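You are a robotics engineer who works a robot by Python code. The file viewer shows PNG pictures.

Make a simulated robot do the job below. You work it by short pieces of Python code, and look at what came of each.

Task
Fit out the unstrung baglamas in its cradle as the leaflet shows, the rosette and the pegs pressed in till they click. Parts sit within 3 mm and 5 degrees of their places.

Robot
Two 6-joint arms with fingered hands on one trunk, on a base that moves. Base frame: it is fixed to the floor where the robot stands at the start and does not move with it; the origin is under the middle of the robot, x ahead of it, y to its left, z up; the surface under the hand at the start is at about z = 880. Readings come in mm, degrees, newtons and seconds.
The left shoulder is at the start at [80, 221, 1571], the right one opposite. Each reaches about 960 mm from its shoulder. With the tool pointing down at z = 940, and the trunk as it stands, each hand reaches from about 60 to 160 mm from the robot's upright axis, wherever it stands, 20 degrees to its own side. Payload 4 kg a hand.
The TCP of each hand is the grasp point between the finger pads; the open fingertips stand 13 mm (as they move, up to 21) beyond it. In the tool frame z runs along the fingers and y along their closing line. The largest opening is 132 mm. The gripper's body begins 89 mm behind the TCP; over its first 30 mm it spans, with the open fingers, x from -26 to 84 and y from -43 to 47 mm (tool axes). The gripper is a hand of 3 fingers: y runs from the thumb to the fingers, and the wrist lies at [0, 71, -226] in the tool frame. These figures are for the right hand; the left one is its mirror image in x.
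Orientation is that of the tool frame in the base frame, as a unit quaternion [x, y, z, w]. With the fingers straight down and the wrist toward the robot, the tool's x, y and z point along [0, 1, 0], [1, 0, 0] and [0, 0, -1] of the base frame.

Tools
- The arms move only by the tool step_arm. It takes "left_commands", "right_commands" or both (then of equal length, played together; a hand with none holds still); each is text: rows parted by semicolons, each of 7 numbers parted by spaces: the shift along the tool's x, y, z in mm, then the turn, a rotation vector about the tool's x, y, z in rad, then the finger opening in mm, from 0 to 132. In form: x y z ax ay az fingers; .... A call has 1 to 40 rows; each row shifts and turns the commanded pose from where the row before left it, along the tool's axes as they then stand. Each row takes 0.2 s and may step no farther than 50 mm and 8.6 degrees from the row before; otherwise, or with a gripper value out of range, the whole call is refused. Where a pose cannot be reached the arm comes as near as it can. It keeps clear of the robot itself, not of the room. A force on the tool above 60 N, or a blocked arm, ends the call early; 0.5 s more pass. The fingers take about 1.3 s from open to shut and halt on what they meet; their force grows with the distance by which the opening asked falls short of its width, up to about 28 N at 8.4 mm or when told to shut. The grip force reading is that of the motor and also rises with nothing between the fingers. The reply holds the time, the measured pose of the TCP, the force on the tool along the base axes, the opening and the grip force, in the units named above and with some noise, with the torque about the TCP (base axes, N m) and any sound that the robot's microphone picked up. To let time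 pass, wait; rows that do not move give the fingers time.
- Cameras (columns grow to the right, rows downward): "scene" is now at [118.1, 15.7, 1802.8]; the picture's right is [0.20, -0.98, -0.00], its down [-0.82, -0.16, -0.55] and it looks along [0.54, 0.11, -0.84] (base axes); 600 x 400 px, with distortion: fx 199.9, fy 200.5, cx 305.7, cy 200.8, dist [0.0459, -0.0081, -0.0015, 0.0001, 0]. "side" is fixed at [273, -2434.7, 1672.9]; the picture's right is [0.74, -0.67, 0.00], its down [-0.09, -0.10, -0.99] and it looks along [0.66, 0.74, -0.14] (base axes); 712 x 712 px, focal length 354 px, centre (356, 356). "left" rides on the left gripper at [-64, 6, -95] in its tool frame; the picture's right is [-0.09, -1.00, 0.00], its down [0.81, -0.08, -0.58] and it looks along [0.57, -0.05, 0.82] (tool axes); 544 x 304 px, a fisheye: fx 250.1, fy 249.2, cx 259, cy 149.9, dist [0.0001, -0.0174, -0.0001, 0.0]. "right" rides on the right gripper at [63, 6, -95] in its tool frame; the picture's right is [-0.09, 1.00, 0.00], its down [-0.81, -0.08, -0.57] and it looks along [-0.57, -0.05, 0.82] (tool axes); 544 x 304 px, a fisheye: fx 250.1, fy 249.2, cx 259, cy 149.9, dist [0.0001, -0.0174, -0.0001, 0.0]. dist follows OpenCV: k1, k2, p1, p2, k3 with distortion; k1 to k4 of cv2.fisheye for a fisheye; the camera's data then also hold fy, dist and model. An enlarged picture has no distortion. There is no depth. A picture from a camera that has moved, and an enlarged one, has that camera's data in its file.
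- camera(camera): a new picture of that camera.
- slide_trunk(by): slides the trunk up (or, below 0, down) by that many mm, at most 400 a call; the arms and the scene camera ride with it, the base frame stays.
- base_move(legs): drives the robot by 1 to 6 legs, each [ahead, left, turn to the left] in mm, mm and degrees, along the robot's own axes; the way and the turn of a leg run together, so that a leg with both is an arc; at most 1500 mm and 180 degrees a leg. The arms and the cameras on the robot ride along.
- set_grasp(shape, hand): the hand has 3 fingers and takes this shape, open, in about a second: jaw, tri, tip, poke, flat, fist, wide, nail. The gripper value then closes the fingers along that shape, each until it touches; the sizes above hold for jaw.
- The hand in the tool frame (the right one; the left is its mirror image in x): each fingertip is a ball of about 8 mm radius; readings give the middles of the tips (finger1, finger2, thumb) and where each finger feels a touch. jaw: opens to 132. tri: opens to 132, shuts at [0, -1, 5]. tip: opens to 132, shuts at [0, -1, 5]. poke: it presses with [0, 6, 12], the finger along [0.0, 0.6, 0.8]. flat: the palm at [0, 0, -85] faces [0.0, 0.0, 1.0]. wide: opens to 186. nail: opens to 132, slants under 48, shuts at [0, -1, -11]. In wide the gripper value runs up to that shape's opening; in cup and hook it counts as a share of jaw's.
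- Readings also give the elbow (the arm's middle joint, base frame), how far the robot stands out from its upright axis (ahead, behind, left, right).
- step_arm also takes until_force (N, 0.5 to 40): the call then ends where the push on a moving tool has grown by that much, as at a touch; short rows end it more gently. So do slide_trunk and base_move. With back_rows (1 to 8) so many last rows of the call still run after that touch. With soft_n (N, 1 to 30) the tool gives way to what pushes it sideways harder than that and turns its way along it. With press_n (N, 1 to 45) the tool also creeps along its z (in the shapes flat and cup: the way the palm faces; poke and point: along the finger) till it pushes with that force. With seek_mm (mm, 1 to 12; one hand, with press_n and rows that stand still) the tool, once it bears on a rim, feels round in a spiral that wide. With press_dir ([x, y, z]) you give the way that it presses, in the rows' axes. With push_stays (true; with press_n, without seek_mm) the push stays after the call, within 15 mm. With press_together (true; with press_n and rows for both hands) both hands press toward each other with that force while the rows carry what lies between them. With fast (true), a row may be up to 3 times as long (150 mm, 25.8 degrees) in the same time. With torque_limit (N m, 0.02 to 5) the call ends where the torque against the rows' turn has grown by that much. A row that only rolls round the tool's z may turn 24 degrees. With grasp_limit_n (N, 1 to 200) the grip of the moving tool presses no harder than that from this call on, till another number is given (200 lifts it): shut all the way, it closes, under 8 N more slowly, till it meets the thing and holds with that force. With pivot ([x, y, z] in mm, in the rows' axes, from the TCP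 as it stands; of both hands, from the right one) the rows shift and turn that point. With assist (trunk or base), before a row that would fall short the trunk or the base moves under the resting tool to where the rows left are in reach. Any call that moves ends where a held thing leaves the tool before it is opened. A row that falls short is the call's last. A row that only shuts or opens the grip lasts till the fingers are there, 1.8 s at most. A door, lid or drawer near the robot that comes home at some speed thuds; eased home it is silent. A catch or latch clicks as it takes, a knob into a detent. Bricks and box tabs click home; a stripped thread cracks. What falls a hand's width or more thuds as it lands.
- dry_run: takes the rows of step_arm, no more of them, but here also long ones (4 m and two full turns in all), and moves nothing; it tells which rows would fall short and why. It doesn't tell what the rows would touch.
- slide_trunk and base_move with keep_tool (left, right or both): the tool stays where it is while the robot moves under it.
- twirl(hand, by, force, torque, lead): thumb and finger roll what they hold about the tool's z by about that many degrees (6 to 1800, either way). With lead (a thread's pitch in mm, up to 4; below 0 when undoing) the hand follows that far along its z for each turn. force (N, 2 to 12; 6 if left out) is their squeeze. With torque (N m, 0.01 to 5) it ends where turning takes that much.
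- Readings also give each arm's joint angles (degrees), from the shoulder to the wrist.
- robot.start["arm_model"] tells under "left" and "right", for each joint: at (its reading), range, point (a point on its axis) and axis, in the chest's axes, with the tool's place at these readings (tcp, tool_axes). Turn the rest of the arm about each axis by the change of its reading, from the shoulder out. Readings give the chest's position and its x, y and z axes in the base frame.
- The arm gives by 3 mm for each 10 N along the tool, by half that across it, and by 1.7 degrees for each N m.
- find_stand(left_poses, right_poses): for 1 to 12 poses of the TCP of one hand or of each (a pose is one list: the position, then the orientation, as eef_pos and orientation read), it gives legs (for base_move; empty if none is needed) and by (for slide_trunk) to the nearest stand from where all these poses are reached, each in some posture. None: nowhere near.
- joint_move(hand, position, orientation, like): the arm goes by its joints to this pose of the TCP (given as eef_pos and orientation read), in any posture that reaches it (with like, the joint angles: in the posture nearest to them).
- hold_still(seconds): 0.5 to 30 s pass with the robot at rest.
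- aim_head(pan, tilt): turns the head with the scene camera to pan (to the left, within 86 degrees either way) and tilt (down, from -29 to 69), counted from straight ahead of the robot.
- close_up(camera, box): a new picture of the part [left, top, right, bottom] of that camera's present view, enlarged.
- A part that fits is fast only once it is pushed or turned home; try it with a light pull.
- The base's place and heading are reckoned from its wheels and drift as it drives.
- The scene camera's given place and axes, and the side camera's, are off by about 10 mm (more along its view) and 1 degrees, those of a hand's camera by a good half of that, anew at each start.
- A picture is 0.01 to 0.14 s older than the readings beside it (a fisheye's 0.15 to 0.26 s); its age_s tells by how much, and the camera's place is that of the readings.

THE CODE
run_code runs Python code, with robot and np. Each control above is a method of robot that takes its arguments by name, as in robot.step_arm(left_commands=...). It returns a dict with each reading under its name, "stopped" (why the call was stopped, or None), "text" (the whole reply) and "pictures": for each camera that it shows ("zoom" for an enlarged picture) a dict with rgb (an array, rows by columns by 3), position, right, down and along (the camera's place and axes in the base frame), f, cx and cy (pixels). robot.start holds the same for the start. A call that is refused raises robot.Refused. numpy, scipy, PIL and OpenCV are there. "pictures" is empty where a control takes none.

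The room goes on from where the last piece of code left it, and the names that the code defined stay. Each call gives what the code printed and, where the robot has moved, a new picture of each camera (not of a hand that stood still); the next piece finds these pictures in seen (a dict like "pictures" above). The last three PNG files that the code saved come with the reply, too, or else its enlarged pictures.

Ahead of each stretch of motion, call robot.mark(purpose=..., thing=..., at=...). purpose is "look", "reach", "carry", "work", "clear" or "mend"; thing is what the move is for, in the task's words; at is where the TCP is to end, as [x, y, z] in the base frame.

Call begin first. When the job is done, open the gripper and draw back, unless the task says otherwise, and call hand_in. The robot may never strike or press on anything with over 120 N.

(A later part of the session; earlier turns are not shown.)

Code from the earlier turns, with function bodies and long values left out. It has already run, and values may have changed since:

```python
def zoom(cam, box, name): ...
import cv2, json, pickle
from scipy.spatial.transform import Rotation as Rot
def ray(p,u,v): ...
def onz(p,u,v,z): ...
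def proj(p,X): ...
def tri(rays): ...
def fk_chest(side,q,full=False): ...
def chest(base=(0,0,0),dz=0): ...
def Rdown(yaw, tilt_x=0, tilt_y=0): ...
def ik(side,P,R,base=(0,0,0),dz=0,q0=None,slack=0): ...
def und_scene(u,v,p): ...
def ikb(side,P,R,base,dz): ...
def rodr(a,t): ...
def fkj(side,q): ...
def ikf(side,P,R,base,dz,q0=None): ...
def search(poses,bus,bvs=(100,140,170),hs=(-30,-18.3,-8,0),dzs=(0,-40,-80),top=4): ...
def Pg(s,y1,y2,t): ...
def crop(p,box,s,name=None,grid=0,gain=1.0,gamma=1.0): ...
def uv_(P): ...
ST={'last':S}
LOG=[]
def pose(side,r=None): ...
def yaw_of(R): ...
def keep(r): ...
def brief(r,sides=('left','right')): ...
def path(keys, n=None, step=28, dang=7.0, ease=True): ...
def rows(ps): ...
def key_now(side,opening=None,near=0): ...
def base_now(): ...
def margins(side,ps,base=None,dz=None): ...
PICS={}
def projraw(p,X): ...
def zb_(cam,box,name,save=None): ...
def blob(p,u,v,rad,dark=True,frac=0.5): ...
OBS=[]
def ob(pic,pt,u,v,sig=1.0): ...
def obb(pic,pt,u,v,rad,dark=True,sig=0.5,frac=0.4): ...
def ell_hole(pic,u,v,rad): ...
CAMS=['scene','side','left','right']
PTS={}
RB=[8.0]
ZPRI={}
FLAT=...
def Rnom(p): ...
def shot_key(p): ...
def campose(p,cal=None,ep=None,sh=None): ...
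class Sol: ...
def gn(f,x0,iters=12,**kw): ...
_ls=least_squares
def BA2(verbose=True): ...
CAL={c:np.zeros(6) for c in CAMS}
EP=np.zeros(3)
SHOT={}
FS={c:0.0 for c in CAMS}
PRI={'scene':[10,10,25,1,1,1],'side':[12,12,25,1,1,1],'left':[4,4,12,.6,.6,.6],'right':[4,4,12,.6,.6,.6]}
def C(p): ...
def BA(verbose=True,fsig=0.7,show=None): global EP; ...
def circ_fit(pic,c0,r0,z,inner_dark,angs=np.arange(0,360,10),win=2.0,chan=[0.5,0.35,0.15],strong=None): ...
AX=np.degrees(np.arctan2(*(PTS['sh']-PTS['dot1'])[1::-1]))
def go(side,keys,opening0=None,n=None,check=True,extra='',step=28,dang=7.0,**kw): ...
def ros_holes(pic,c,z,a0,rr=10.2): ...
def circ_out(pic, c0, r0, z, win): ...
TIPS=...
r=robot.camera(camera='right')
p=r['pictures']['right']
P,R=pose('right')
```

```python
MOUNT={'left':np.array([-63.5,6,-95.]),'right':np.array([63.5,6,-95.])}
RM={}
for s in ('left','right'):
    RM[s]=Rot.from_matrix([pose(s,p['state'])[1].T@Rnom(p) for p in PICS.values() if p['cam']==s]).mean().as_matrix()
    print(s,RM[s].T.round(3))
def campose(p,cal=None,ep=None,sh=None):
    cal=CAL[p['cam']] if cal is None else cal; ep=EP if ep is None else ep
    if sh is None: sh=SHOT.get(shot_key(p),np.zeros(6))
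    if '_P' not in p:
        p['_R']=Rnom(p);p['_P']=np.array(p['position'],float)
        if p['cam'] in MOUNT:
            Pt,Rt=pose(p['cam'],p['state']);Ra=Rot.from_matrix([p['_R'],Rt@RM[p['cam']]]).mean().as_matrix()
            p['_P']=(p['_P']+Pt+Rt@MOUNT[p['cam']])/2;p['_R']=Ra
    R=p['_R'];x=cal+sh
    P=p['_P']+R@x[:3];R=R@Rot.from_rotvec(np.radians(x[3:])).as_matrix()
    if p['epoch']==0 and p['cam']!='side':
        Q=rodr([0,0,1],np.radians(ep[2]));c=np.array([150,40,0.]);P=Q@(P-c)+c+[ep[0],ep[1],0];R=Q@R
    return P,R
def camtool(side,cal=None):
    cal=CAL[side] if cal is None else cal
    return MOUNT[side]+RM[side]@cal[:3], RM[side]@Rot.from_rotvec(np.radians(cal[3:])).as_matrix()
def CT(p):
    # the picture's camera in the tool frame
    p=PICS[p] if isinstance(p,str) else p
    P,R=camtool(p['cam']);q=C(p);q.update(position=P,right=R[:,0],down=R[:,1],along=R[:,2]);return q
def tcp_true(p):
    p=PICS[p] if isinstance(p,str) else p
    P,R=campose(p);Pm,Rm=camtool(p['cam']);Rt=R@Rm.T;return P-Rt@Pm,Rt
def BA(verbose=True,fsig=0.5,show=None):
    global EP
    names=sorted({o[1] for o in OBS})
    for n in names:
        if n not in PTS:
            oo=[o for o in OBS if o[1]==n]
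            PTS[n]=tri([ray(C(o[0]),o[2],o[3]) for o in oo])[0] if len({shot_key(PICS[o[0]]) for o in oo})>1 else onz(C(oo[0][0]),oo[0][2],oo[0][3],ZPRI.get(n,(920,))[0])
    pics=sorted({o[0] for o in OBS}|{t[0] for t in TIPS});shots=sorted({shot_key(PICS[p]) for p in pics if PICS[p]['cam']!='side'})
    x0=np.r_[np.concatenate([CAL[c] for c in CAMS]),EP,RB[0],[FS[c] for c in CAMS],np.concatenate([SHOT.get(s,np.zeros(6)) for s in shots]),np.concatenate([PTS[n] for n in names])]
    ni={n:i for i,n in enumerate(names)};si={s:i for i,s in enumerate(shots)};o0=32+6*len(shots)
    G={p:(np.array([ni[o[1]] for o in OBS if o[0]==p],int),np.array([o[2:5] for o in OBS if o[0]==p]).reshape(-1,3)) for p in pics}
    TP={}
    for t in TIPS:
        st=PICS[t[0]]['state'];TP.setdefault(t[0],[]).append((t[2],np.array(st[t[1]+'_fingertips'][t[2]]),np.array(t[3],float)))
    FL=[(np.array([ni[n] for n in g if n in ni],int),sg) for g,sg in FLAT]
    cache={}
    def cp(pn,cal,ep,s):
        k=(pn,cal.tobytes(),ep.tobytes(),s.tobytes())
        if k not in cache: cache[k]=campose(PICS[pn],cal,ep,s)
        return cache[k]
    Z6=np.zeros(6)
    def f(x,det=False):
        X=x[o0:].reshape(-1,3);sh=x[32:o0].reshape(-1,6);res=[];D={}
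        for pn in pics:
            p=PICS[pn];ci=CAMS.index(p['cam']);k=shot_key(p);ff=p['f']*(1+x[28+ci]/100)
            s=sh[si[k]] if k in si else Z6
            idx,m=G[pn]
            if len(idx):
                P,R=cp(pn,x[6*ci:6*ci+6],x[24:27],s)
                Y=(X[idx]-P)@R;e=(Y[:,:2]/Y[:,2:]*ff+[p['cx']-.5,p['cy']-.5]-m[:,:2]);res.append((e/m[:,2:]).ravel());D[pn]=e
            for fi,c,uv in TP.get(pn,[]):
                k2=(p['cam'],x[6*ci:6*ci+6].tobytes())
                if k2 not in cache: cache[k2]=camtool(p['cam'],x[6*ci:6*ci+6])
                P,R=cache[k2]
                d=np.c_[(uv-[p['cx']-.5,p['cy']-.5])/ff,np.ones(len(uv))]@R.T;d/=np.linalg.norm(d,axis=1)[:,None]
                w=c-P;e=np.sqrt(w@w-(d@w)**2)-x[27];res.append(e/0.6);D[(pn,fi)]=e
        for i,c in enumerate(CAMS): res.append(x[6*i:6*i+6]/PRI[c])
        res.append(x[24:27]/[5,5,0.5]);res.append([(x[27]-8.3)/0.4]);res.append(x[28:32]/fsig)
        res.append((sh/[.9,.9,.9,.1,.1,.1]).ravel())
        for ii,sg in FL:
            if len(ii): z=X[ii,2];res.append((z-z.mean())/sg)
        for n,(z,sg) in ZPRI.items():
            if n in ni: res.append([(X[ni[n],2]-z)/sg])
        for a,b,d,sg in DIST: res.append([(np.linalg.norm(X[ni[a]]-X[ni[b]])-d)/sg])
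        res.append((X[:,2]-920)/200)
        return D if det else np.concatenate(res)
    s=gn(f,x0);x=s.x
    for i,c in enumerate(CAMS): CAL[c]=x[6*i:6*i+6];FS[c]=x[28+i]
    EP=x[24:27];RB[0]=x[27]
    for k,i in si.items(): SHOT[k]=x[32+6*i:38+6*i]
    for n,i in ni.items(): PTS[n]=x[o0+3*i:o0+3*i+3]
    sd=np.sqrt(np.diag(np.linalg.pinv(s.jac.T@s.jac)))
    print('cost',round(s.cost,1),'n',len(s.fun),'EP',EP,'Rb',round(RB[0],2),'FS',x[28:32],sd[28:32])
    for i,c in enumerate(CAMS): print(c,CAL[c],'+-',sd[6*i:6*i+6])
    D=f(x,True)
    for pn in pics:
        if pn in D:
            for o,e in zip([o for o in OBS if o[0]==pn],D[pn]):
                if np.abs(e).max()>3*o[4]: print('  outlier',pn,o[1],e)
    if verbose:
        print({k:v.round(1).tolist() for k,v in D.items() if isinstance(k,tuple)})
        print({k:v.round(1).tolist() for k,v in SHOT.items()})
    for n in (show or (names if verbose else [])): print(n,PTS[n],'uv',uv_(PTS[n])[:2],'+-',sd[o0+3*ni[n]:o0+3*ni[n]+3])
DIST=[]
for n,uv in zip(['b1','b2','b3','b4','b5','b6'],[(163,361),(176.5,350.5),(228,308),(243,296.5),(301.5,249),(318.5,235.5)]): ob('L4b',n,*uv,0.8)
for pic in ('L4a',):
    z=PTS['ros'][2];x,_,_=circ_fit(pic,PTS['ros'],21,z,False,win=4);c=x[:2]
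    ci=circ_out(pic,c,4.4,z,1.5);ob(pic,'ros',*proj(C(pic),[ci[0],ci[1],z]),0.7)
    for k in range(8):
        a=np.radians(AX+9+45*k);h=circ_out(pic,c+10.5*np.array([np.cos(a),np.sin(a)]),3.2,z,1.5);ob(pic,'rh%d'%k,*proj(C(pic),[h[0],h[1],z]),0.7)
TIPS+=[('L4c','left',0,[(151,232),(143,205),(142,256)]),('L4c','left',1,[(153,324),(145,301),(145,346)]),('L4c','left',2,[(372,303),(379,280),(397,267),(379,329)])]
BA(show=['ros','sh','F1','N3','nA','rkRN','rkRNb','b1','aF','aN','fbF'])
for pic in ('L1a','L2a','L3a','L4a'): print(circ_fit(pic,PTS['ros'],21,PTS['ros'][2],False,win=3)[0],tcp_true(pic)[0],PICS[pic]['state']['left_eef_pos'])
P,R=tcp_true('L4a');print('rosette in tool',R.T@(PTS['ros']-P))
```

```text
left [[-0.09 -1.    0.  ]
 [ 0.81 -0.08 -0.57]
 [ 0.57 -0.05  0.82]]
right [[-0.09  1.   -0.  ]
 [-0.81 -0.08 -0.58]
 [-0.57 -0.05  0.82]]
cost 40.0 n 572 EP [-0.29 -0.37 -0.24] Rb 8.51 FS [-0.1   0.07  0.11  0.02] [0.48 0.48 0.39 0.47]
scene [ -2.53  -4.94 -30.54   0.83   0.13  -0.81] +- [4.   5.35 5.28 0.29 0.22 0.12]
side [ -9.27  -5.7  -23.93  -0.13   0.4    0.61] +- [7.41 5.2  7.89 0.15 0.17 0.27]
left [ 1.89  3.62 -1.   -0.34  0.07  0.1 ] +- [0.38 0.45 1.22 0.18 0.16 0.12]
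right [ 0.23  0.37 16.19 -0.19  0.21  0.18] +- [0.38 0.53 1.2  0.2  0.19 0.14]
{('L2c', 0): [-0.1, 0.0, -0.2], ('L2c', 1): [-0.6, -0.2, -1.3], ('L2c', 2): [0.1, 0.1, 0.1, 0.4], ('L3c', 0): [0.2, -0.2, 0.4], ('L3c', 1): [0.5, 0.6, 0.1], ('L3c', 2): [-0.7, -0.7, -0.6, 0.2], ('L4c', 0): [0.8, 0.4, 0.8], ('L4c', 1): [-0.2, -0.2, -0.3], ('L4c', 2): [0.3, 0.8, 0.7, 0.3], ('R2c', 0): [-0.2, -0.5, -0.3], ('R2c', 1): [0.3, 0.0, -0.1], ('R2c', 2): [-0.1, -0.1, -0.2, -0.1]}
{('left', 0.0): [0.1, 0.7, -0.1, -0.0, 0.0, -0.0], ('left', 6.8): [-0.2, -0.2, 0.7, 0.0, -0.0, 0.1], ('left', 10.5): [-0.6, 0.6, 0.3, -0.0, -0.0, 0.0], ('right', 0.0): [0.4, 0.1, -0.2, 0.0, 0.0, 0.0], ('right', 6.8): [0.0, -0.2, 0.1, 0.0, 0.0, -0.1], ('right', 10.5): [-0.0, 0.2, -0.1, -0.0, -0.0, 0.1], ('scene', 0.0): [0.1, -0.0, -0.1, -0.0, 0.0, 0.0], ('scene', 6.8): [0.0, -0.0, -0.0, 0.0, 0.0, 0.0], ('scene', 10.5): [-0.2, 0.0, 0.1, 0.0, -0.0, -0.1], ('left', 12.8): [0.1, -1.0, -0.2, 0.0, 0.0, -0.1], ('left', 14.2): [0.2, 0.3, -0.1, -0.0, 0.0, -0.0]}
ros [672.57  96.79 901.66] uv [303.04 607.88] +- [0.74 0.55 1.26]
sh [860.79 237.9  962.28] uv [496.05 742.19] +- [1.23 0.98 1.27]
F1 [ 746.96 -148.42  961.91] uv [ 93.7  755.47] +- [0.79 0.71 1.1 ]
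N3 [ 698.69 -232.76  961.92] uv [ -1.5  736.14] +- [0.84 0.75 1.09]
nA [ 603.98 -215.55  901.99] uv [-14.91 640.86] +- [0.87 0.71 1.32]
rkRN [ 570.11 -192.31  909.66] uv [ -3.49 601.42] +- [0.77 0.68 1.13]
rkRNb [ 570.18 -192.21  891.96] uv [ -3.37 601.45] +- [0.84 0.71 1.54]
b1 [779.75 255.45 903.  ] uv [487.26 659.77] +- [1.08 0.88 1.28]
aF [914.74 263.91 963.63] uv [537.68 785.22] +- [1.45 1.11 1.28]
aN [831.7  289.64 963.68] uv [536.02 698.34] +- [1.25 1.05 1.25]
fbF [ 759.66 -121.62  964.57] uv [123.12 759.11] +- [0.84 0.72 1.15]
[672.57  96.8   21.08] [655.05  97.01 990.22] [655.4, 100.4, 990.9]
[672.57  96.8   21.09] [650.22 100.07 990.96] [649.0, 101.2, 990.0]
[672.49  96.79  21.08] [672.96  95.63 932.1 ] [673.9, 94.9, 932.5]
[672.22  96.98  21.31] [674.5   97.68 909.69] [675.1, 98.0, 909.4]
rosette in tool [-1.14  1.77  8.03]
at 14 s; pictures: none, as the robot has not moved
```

```python
r=keep(robot.step_arm(left_commands="-0.4 0.6 1.2 0 0 0 46; -0.4 0.6 1.1 0 0 0 44; 0 0 0 0 0 0 44; 0 0 0 0 0 0 0",grasp_limit_n=15))
ST['open_left']=0
brief(r,('left',));print(r['left_fingertips'])
zb_('left',[195,62,315,182],'L5a','a.png')
def ros_in_tool(pic,c0=(0,0.5),z0=6.0):
    p=CT(pic);PICS['_t']=None
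    g=p['rgb'].astype(np.float32).mean(2)
    def edge(c,r0,z,win,angs,outer):
        pts=[]
        for a in np.radians(angs):
            rr=np.linspace(r0-win,r0+win,81);X=np.c_[c[0]+rr*np.cos(a),c[1]+rr*np.sin(a),np.full(81,z)]
            uv=proj(p,X).astype(np.float32);v=cv2.remap(g,uv[None,:,0],uv[None,:,1],cv2.INTER_CUBIC)[0]
            top=v.max()
            if outer:
                i=np.where(v>0.84*top)[0];pts.append(X[i[-1],:2])
            else:
                i=np.where(v<0.84*top)[0]
                if len(i):
                    j=np.where(v[i[0]:]>0.84*top)[0]
                    if len(j): pts.append(X[i[0]+j[0],:2])
        pts=np.array(pts);s=_ls(lambda x:np.hypot(*(pts-x[:2]).T)-x[2],[c[0],c[1],r0],loss='soft_l1',f_scale=0.1);return s.x
    z=z0;c=np.array(c0,float)
    for it in range(4):
        x=edge(c,21,z,3,np.arange(0,360,10),True)
        o=p['position'];k=21.0/x[2];X=o+(np.r_[x[:2],z]-o)*k;c=X[:2];z=X[2]
    del PICS['_t']
    return X
print(ros_in_tool('L4a',(-1,1.8),8),ros_in_tool('L5a'))
```

```text
t 15.6 stopped None
  left [672.7  96.5 907.4] yaw -122.4 z [-0. -0. -1.] F [0.2, -0.5, 0.6] T [0.0, -0.01, 0.02] w 35.6 g 15.4 q [-10.8, 1.6, 0.0, 84.1, -39.9, -84.7, -89.6]
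  > left_mean force: [-0.43, -0.49, 1.54]
  > left_touch: [[-9.1, 19.2, 6.2], [9.6, 17.6, 4.6], [1.2, -21.9, 5.2]]
  > right_mean force: [0.07, 0.1, 0.16]
  > left joints allow a turn about the tool's z of: [70.0, -60.0]
[[-12.2, 25.2, 4.9], [12.1, 24.3, 4.2], [0.1, -28.1, 4.2]]
L5a f 1064 (544, 544)
[-0.93  1.77  8.39] [ 0.07 -1.37  5.71]
at 16 s; pictures: scene, left, side, a.png
```

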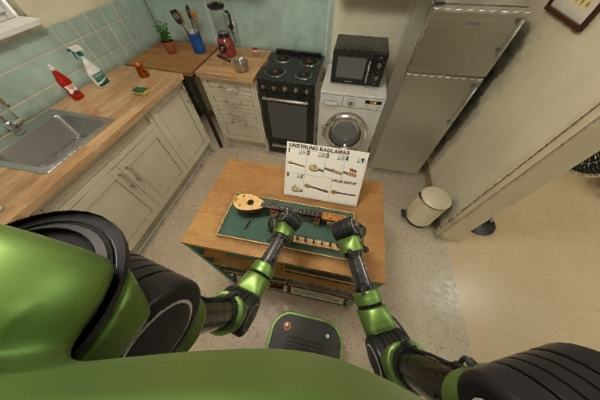

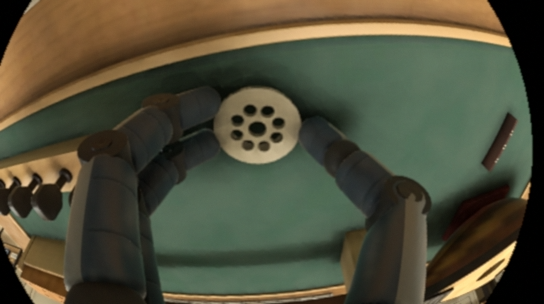

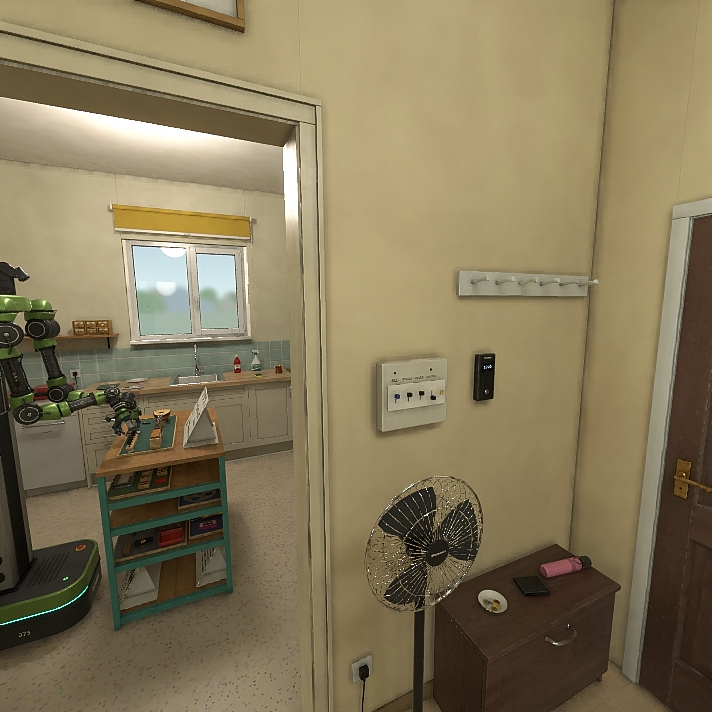

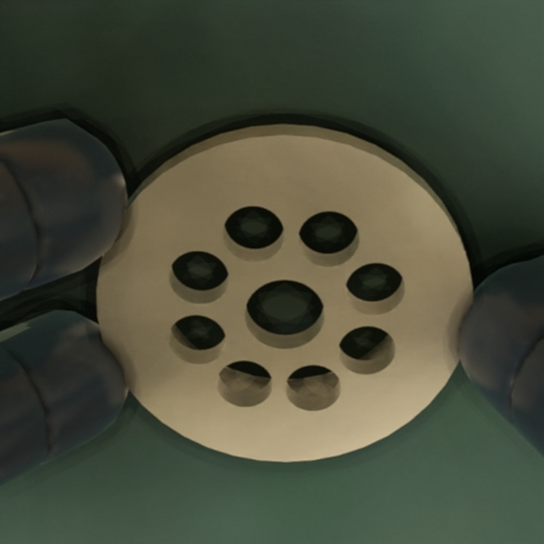

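```python
YR=-131.7
tgt=PTS['sh']-Rdown(YR)@np.array([0.07,-1.37,15.7]);print(tgt)
robot.mark(purpose="carry",thing="rosette",at=list(map(float,tgt.round(1))))
r=go('left',[((673.5,97,925),-122.6,0,0,0),((705,122,975),-124.5,0,0,0),((800,193,1003),-129,0,0,0),(tgt+[0,0,20],YR,0,0,0)],step=26)
print(r['text'].split('left_touch')[1][:80] if 'left_touch' in r['text'] else 'no touch')
zb_('left',[190,45,330,185],'L6a','a.png')
zb_('left',[130,20,450,290],'L6b','b.png')
print(ros_in_tool('L6a'))
```

```text
[859.82 236.92 977.98]
t 17.6 stopped stopped in row 8 (left hand): the held thing left the tool; the commanded pose is now the measured one
  left [703.7 122.6 973.6] yaw -124.6 z [ 0.  0. -1.] F [0.0, 0.0, 0.1] T [-0.01, 0.01, 0.03] w 10.8 g 0.1 q [-5.6, 2.7, 0.0, 93.8, -39.4, -88.2, -102.2]
  > left joints allow a turn about the tool's z of: [60.0, -40.0]
  > stopped in row 8 (left hand): the held thing left the tool; the commanded pose is now the measured one
  rows 16 min margin 26.0 err [-156.12 -114.32  -24.38] tips [[-11.6, 13.3, 5.4], [11.9, 11.7, 5.0], [0.3, -15.0, 4.2]]
no touch
L6a f 886 (544, 544)
L6b f 301 (544, 544)
[-23.59   0.91 -31.45]
at 18 s; pictures: scene, left, side, a.png, b.png
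```

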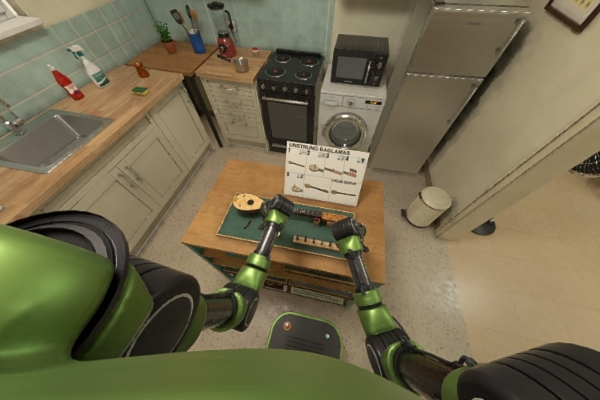

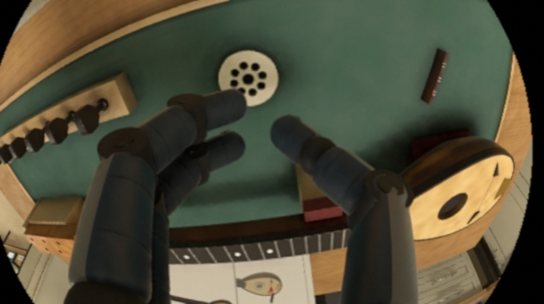

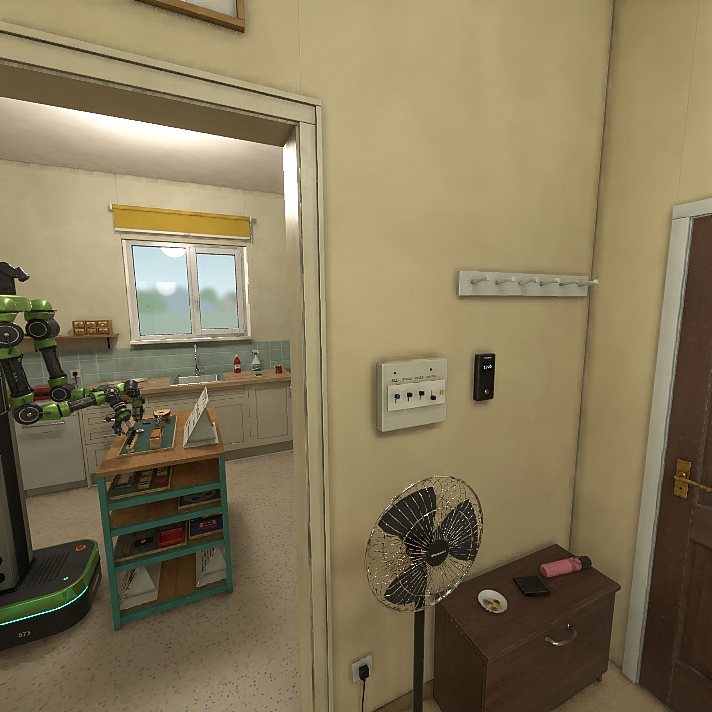

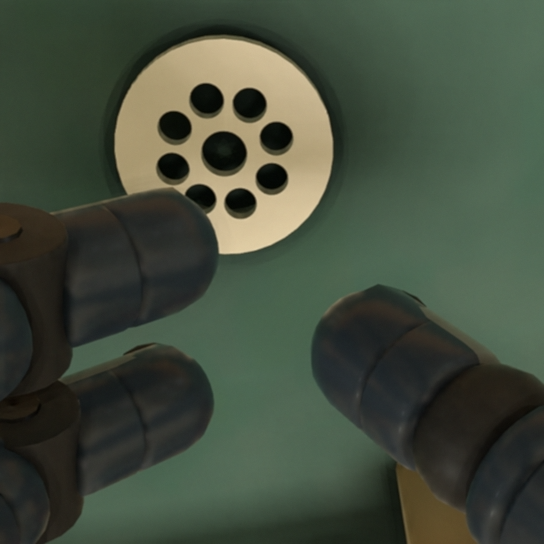

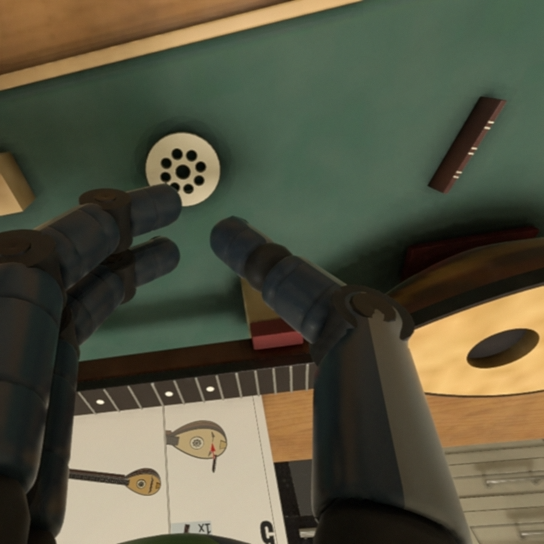

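```python
zb_('left',[210,40,290,120],'L6c','a.png')
zb_('left',[405,40,465,110],'L6d','b.png')
zb_('left',[410,150,515,250],'L6e','c.png')
c0=onz(C('L6a'),224,152,PTS['ros'][2]);print(c0)
x,n,e=circ_fit('L6c',c0,21,PTS['ros'][2],False,angs=np.arange(100,330,8),win=3);print(x,n,e)
ci=circ_out('L6c',x[:2],4.4,PTS['ros'][2],1.5);print(ci)
for uv in [(206,100),(250,105),(277,137),(272,178),(240,203),(173,167),(175,127)]:
    h=circ_out('L6c',onz(C('L6a'),*uv,PTS['ros'][2])[:2],3.2,PTS['ros'][2],1.5);print(((np.degrees(np.arctan2(*(h[:2]-ci[:2])[::-1]))-AX)%45).round(1),end=' ')
print([proj(C('L6d'),PTS['b%d'%i]).round(1).tolist() for i in range(1,7)])
print([proj(C('L6e'),PTS[n]).round(1).tolist() for n in ('aF','aN','sh')])
```

```text
L6c f 1517 (544, 544)
L6d f 977 (544, 544)
L6e f 254 (544, 544)
[698.62 118.52 901.66]
[699.47 118.97  21.06] 22 0.035062102687003716
[699.57 119.     4.58]
4.9 4.9 4.9 4.9 4.9 4.8 4.9 [[191.0, 417.7], [201.3, 402.0], [239.4, 342.1], [250.1, 325.3], [292.3, 259.3], [304.1, 240.9]]
[[297.7, 106.2], [369.0, 19.3], [258.1, 75.7]]
at 18 s; pictures: a.png, b.png, c.png
```

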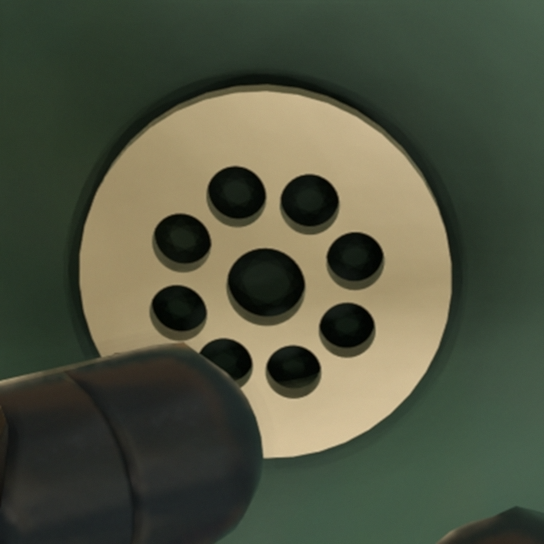

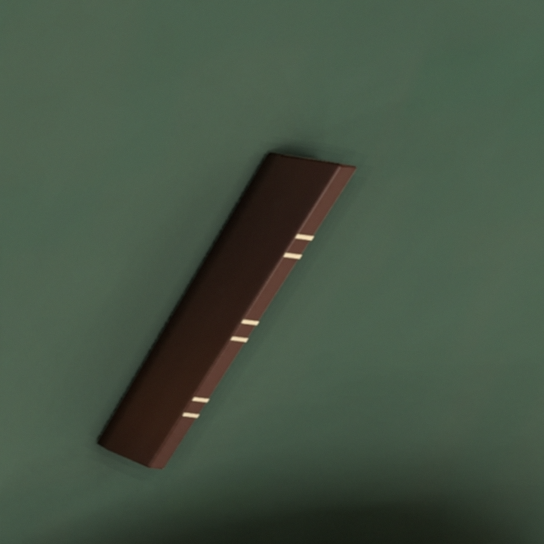

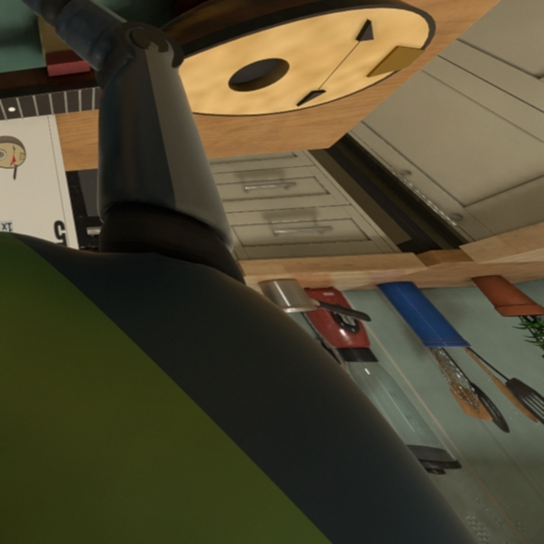

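```python
ROS=np.array([699.5,119.0,901.7]);Y=-124.6
tgt=ROS-Rdown(Y)@np.array([0,-0.5,3.2]);print(tgt)
robot.mark(purpose="mend",thing="rosette: pick it up again",at=list(map(float,tgt.round(1))))
r=go('left',[(tgt+[1,1,38],Y,0,0,50),(tgt+[0,0,5],Y,0,0,50)],opening0=8,step=13)
zb_('left',[195,62,315,182],'L7a','a.png')
X=ros_in_tool('L7a',(0,0),8);print(X)
```

```text
[699.22 118.59 904.9 ]
t 20.1 stopped None
  left [700.5 117.7 909.4] yaw -124.6 z [ 0. -0. -1.] F [-0.3, -0.3, -0.3] T [-0.02, 0.01, -0.01] w 48.7 g 0.1 q [-6.4, 3.4, 0.0, 82.2, -40.1, -80.4, -94.5]
  > left joints allow a turn about the tool's z of: [60.0, -70.0]
  rows 8 min margin 27.0 err [ 1.28 -0.89 -0.5 ] tips [[-12.3, 33.7, 5.1], [11.8, 33.0, 6.4], [-0.6, -34.1, 4.1]]
L7a f 1064 (544, 544)
[-1.92 -0.55  7.75]
at 20 s; pictures: scene, left, side, a.png
```

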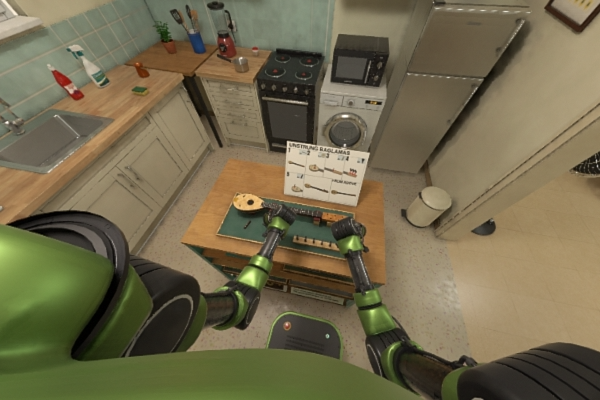

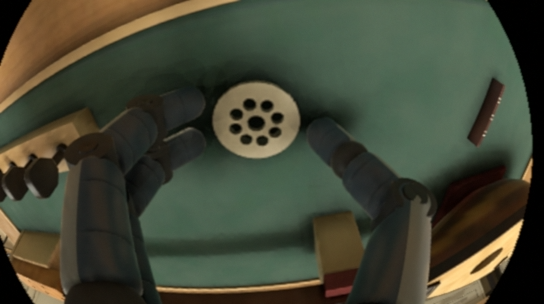

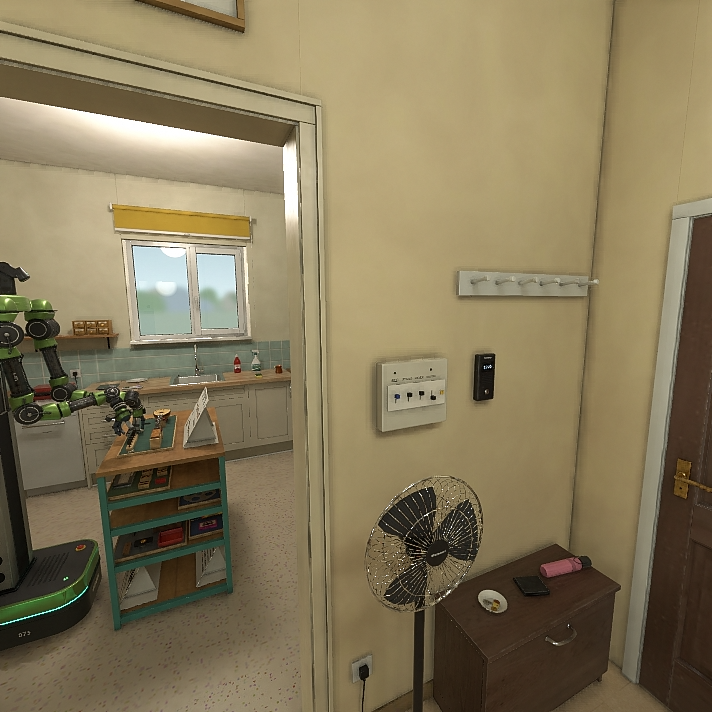

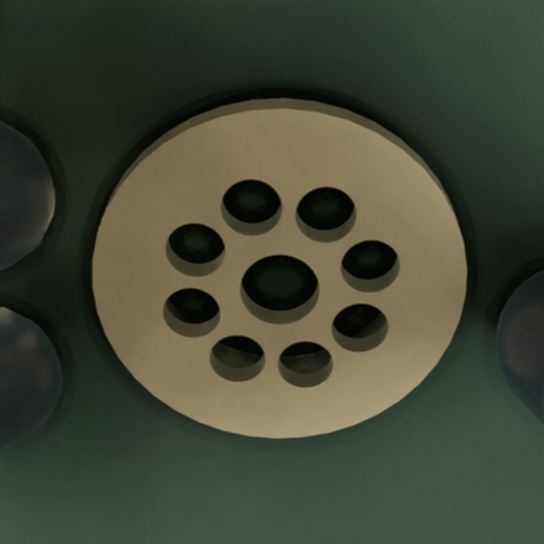

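```python
r=keep(robot.step_arm(left_commands="-1.0 0 1.5 0 0 0 46; -0.8 0 1.5 0 0 0 44; 0 0 1.0 0 0 0 44; 0 0 0.7 0 0 0 44; 0 0 0.5 0 0 0 44; 0 0 0 0 0 0 44; 0 0 0 0 0 0 44",until_force=2.5))
brief(r,('left',));print(r['left_fingertips'])
zb_('left',[195,62,315,182],'L8a','a.png')
X=ros_in_tool('L8a',(0,0),3);print(X)
```

```text
t 21.8 stopped stopped in row 6 (left hand): the force on the tool changed by as much as was asked; the commanded pose now lies on the row's line, as far along as the tool got
  left [697.9 118.9 906.7] yaw -124.6 z [-0. -0. -1.] F [0.1, 0.5, 2.0] T [-0.04, 0.02, -0.02] w 43.8 g 0.1 q [-6.3, 3.2, 0.0, 82.2, -40.1, -80.1, -94.4]
  > left_touch: [[-12.9, 29.5, 15.0], [11.7, 28.8, 14.9], -]
  > left joints allow a turn about the tool's z of: [60.0, -70.0]
  > stopped in row 6 (left hand): the force on the tool changed by as much as was asked; the commanded pose now lies on the row's line, as far along as the tool got
[[-11.3, 29.3, 5.1], [11.8, 30.4, 4.9], [0.2, -30.9, 4.2]]
L8a f 1064 (544, 544)
[0.93 0.06 4.96]
at 22 s; pictures: scene, left, side, a.png
```

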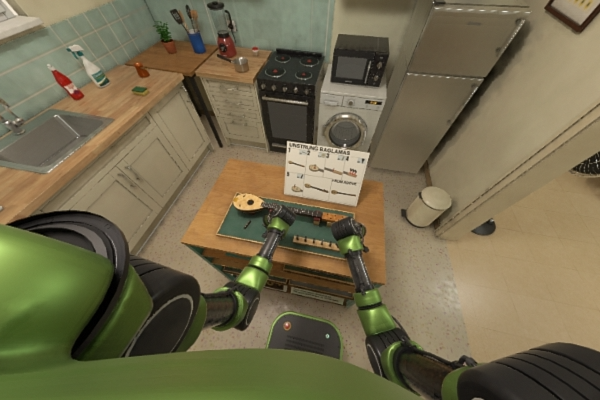

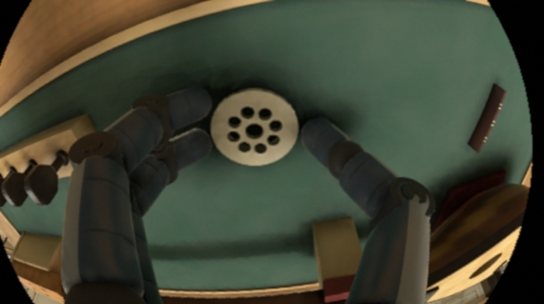

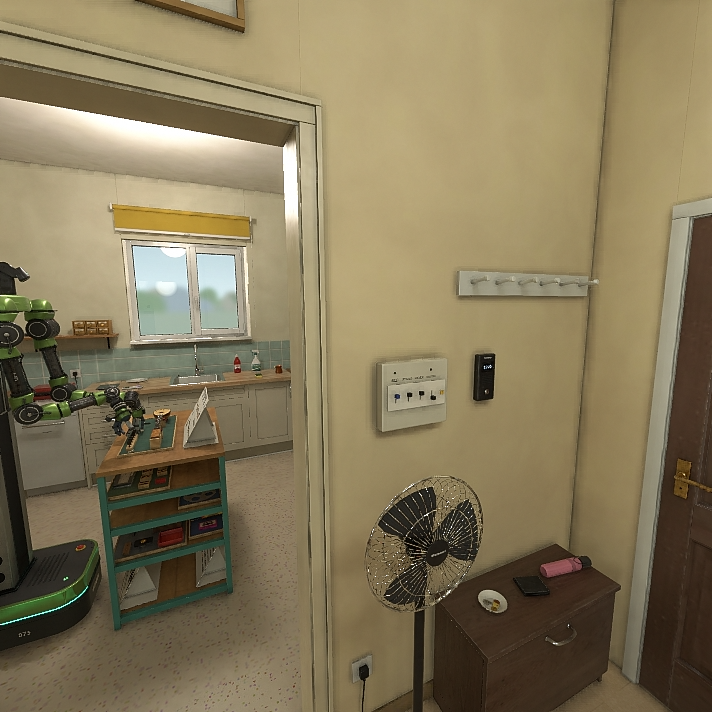

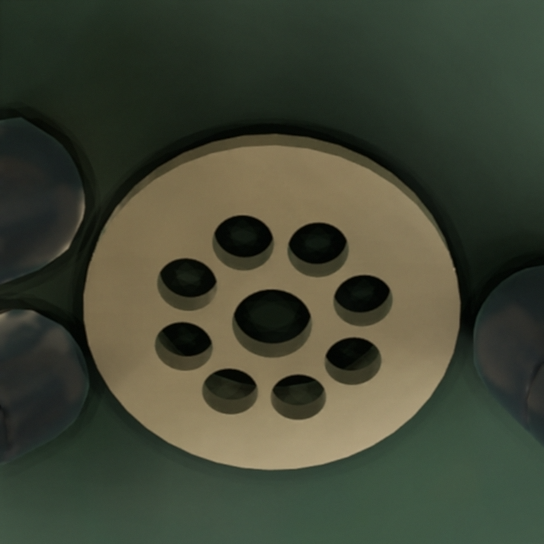

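```python
zb_('side',[112,420,136,444],'S2','a.png')
zb_('right',[280,90,420,230],'R3d','b.png')
zb_('left',[110,60,230,180],'L8d','c.png')
def onx(p,u,v,x):
    o,d=ray(p,u,v);return o+d*(x-o[0])/d[0]
```

```text
S2 f 5661 (712, 712)
R3d f 772 (544, 544)
L8d f 903 (544, 544)
at 22 s; pictures: a.png, b.png, c.png
```

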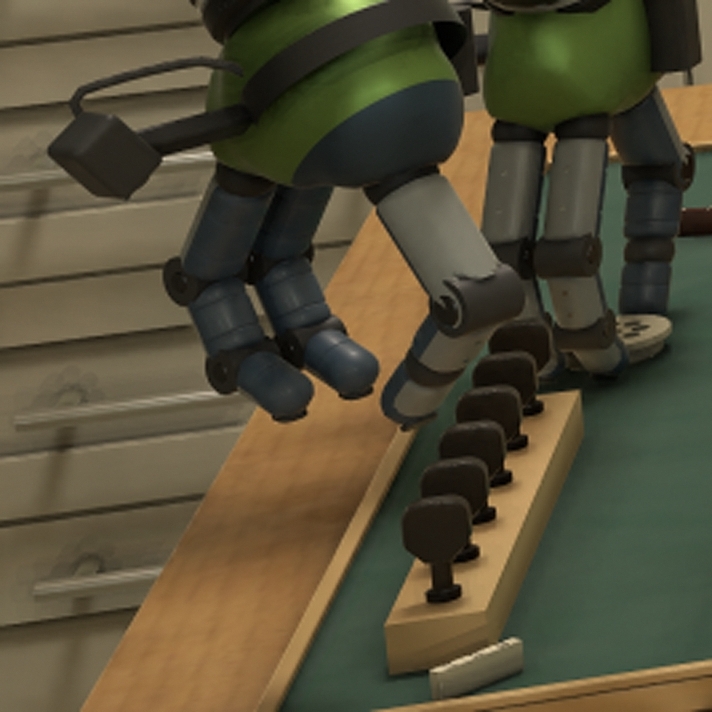

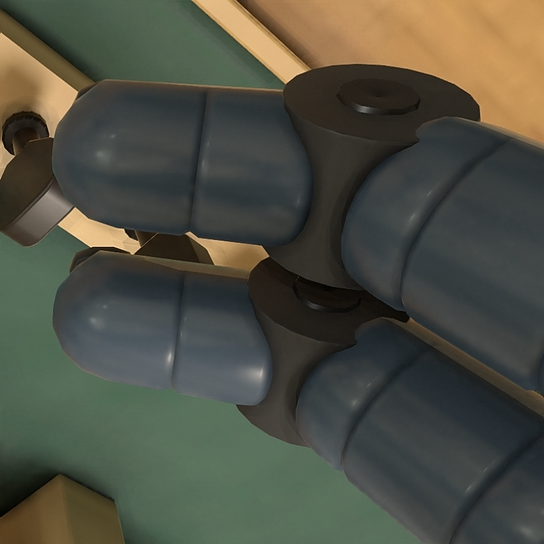

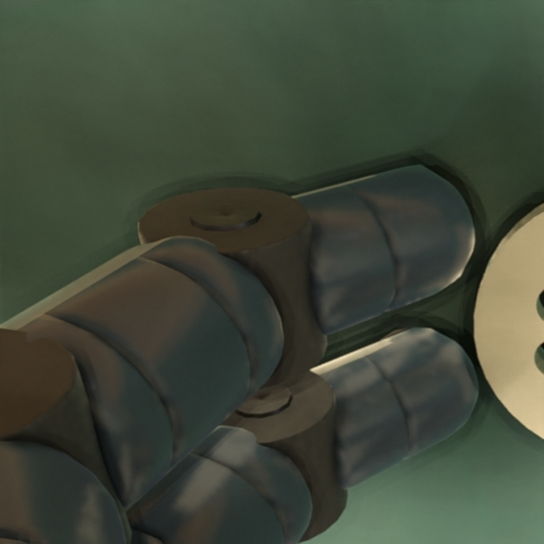

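```python
print('nail shape joint', onx(CT('R3d'),378,96,21), 'tip',ST['last']['right_fingertips'])
print('jaw joint', onx(CT('L8d'),226,214,-21), 'tip',ST['last']['left_fingertips'])
sr=seen['right'] if 'right' in seen else None
def und(p,u,v):
    return und_scene(u,v,p)
# middle joints and thumb joints from wider views
zb_('right',[10,90,250,290],'R3e','a.png')
zb_('right',[330,90,530,260],'R3f','b.png')
zb_('left',[290,90,470,250],'L8e','c.png');
```

```text
nail shape joint [ 21.    41.45 -20.47] tip [[11.7, 22.7, -10.8], [-12.0, 23.1, -10.9], [0.7, -23.7, -11.9]]
jaw joint [-21.    42.28 -13.46] tip [[-11.3, 29.3, 5.1], [11.8, 30.4, 4.9], [0.2, -30.9, 4.2]]
R3e f 213 (544, 544)
R3f f 127 (544, 544)
L8e f 481 (544, 544)
at 22 s; pictures: a.png, b.png, c.png
```

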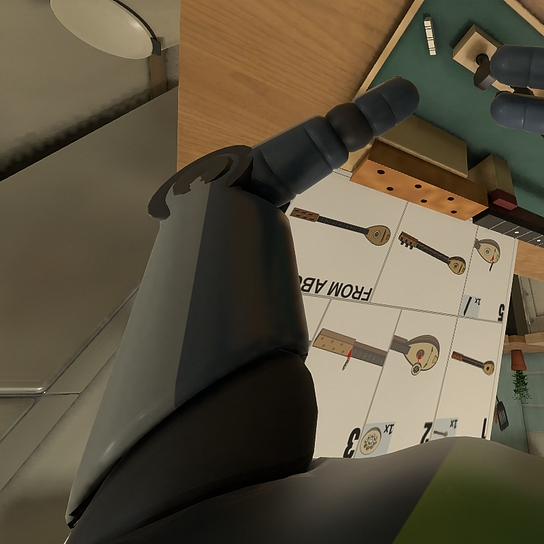

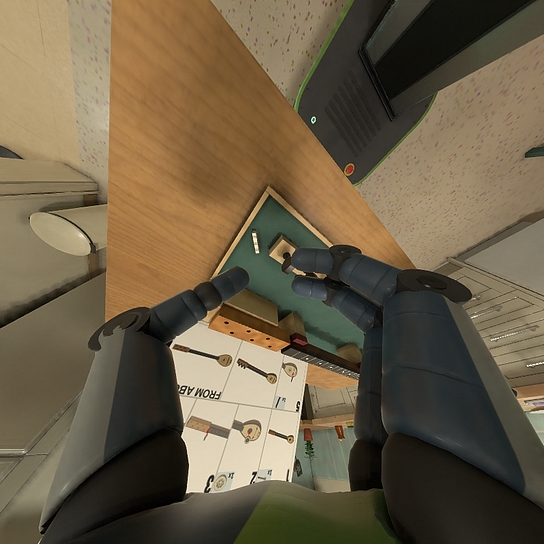

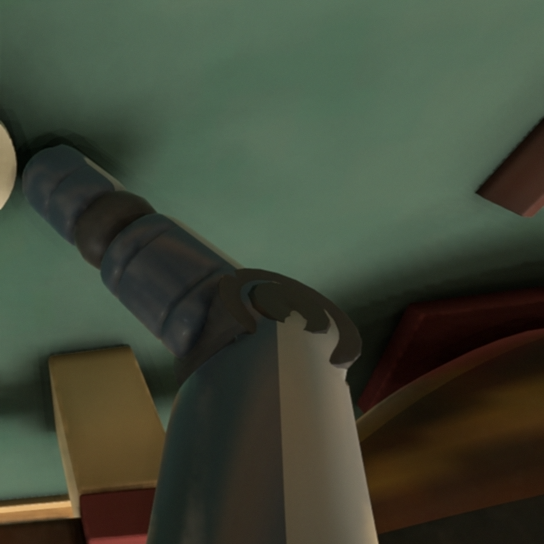

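```python
r=keep(robot.step_arm(left_commands="0.6 0 0 0 0 0 44; 0 0 0 0 0 0 44; 0 0 0 0 0 0 0; 0 0 0 0 0 0 0",grasp_limit_n=6,press_n=3.5))
ST['open_left']=0
brief(r,('left',));print(r['left_fingertips'])
zb_('left',[195,62,315,182],'L9a');print(ros_in_tool('L9a',(0,-1),5))
r=keep(robot.step_arm(left_commands="0 0 -3 0 0 0 0; 0 0 -4 0 0 0 0"))
brief(r,('left',));print(r['left_fingertips'])
zb_('left',[195,62,315,182],'L10a','a.png');print(ros_in_tool('L10a',(0,-1),5))
```

```text
t 23.6 stopped None
  left [698.9 118.4 907. ] yaw -124.6 z [-0. -0. -1.] F [-1.2, -0.5, 2.3] T [-0.08, 0.04, 0.04] w 35.3 g 6.4 q [-6.4, 3.3, 0.0, 82.0, -40.0, -80.0, -94.4]
  > left_mean force: [-1.42, -0.4, 3.18]
  > left_touch: [[-9.1, 22.3, 5.7], [9.1, 24.0, 8.2], [-0.7, -18.1, 5.0]]
  > right_mean force: [-0.14, 0.27, -0.24]
  > left joints allow a turn about the tool's z of: [60.0, -70.0]
[[-12.7, 27.1, 4.8], [11.5, 27.0, 5.4], [0.4, -25.1, 3.5]]
L9a f 1064 (544, 544)
[1.   1.58 5.23]
t 24.5 stopped None
  left [698.6 118.8 913.2] yaw -124.6 z [ 0. -0. -1.] F [-0.9, 0.2, -0.6] T [0.03, -0.02, -0.01] w 34.8 g 6.5 q [-6.4, 3.1, 0.0, 83.4, -40.0, -81.0, -95.0]
  > left_touch: [[-8.6, 20.6, 4.8], [9.2, 21.0, 5.2], [0.1, -19.1, 4.6]]
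  > left joints allow a turn about the tool's z of: [60.0, -70.0]
[[-12.4, 26.5, 5.0], [11.5, 27.0, 5.4], [0.7, -26.1, 4.4]]
L10a f 1064 (544, 544)
[1.13 1.21 5.8 ]
at 24 s; pictures: scene, left, side, a.png
```

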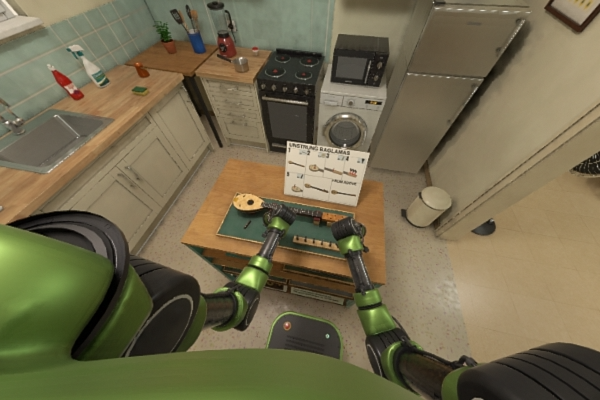

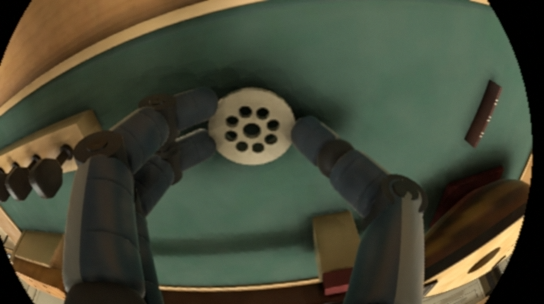

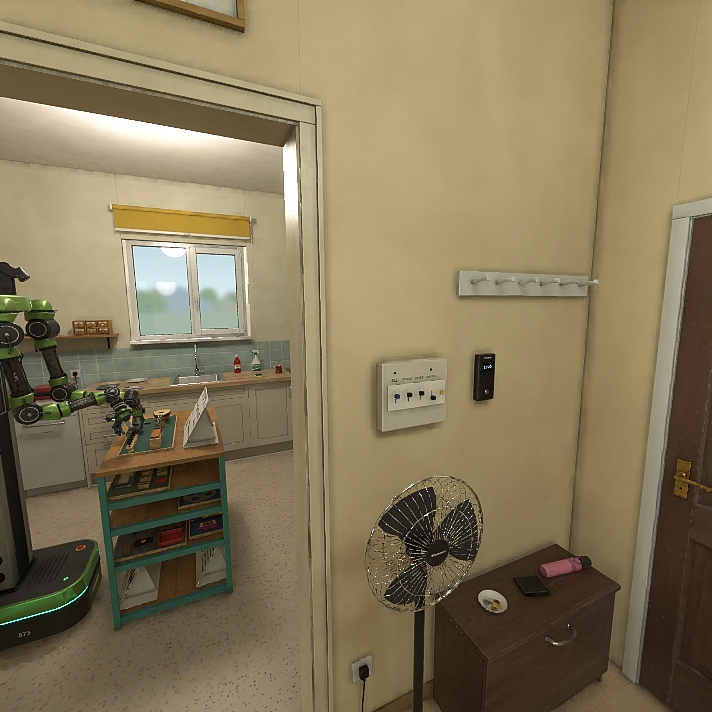

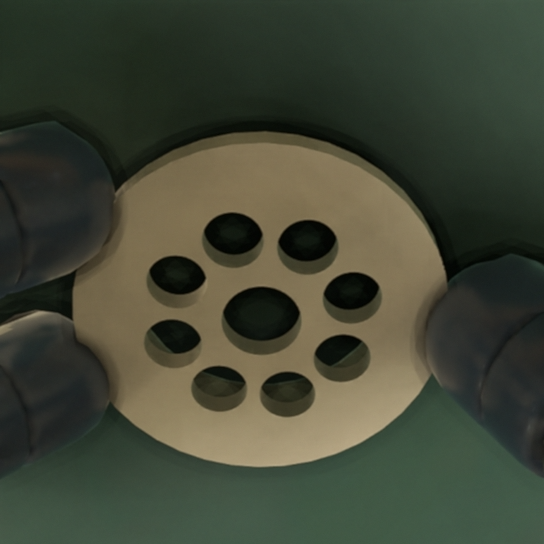

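```python
def holes_in_tool(pic,c,z):
    # pose of the rosette from its nine holes
    p=CT(pic);g=p['rgb'].astype(np.float32).mean(2);uvs=[];M=[]
    a0=ROSA
    def fit(c0,r0):
        for it in range(3):
            pts=[]
            for a in np.radians(np.arange(0,360,15)):
                rr=np.linspace(r0-1.5,r0+0.8,61);X=np.c_[c0[0]+rr*np.cos(a),c0[1]+rr*np.sin(a),np.full(61,z)]
                uv=proj(p,X).astype(np.float32);v=cv2.remap(g,uv[None,:,0],uv[None,:,1],cv2.INTER_CUBIC)[0]
                top=v.max();i=np.where(v<0.84*top)[0]
                if len(i) and i[0]<30:
                    j=np.where(v[i[0]:]>0.84*top)[0]
                    if len(j): pts.append(X[i[0]+j[0],:2])
            pts=np.array(pts);c0=_ls(lambda x:np.hypot(*(pts-x[:2]).T)-x[2],[c0[0],c0[1],r0],loss='soft_l1',f_scale=0.1).x[:2]
        return proj(p,[c0[0],c0[1],z])
    uvs.append(fit(np.array(c),4.5));M.append([0,0,0])
    for k in range(8):
        a=np.radians(a0+45*k);d=10.5*np.array([np.cos(a),np.sin(a)]);uvs.append(fit(np.array(c)+d,3.2));M.append([d[0],d[1],0])
    uvs=np.array(uvs);M=np.array(M)
    s=_ls(lambda x:(proj(p,x[:3]+Rot.from_rotvec(x[3:],degrees=True).apply(M))-uvs).ravel(),[c[0],c[1],z,0,0,0])
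    return s.x,np.abs(s.fun).max()
h=onz(CT('L10a'),352,297,5.8);ROSA=np.degrees(np.arctan2(h[1]-1.2,h[0]-1.1))%45;print(ROSA)
print(holes_in_tool('L9a',(1,1.5),5.2),holes_in_tool('L10a',(1.1,1.2),5.8))
r=keep(robot.hold_still(seconds=2.0));brief(r,('left',));print(r['left_fingertips'])
zb_('left',[195,62,315,182],'L11a','a.png');X=ros_in_tool('L11a',(1,1),5.8);print(X,holes_in_tool('L11a',X[:2],X[2]))
```

```text
23.28034245047769
(array([ 0.37,  1.72,  4.17,  0.15, -0.17,  0.42]), np.float64(0.3053814926677205)) (array([ 0.38,  1.28,  4.43, -0.8 , -0.35,  0.41]), np.float64(0.3908598356769062))
t 26.5 stopped None
  left [701.  118.7 913.6] yaw -124.6 z [ 0. -0. -1.] F [-0.1, 1.0, -1.1] T [0.03, 0.03, 0.02] w 34.8 g 5.7 q [-6.4, 3.2, 0.0, 83.3, -40.0, -81.0, -95.1]
  > left_mean force: [0.03, -0.02, 0.04]
  > left_touch: [[-7.9, 21.0, 4.8], [8.7, 21.8, 4.7], [0.3, -18.8, 3.9]]
  > right_mean force: [0.01, -0.1, -0.01]
[[-12.4, 26.5, 5.0], [11.5, 27.0, 5.4], [0.7, -26.1, 4.4]]
L11a f 1064 (544, 544)
[1.12 1.2  5.77] (array([ 0.39,  1.28,  4.46, -0.84, -0.34,  0.4 ]), np.float64(0.35086065906079966))
at 26 s; pictures: scene, side, a.png
```

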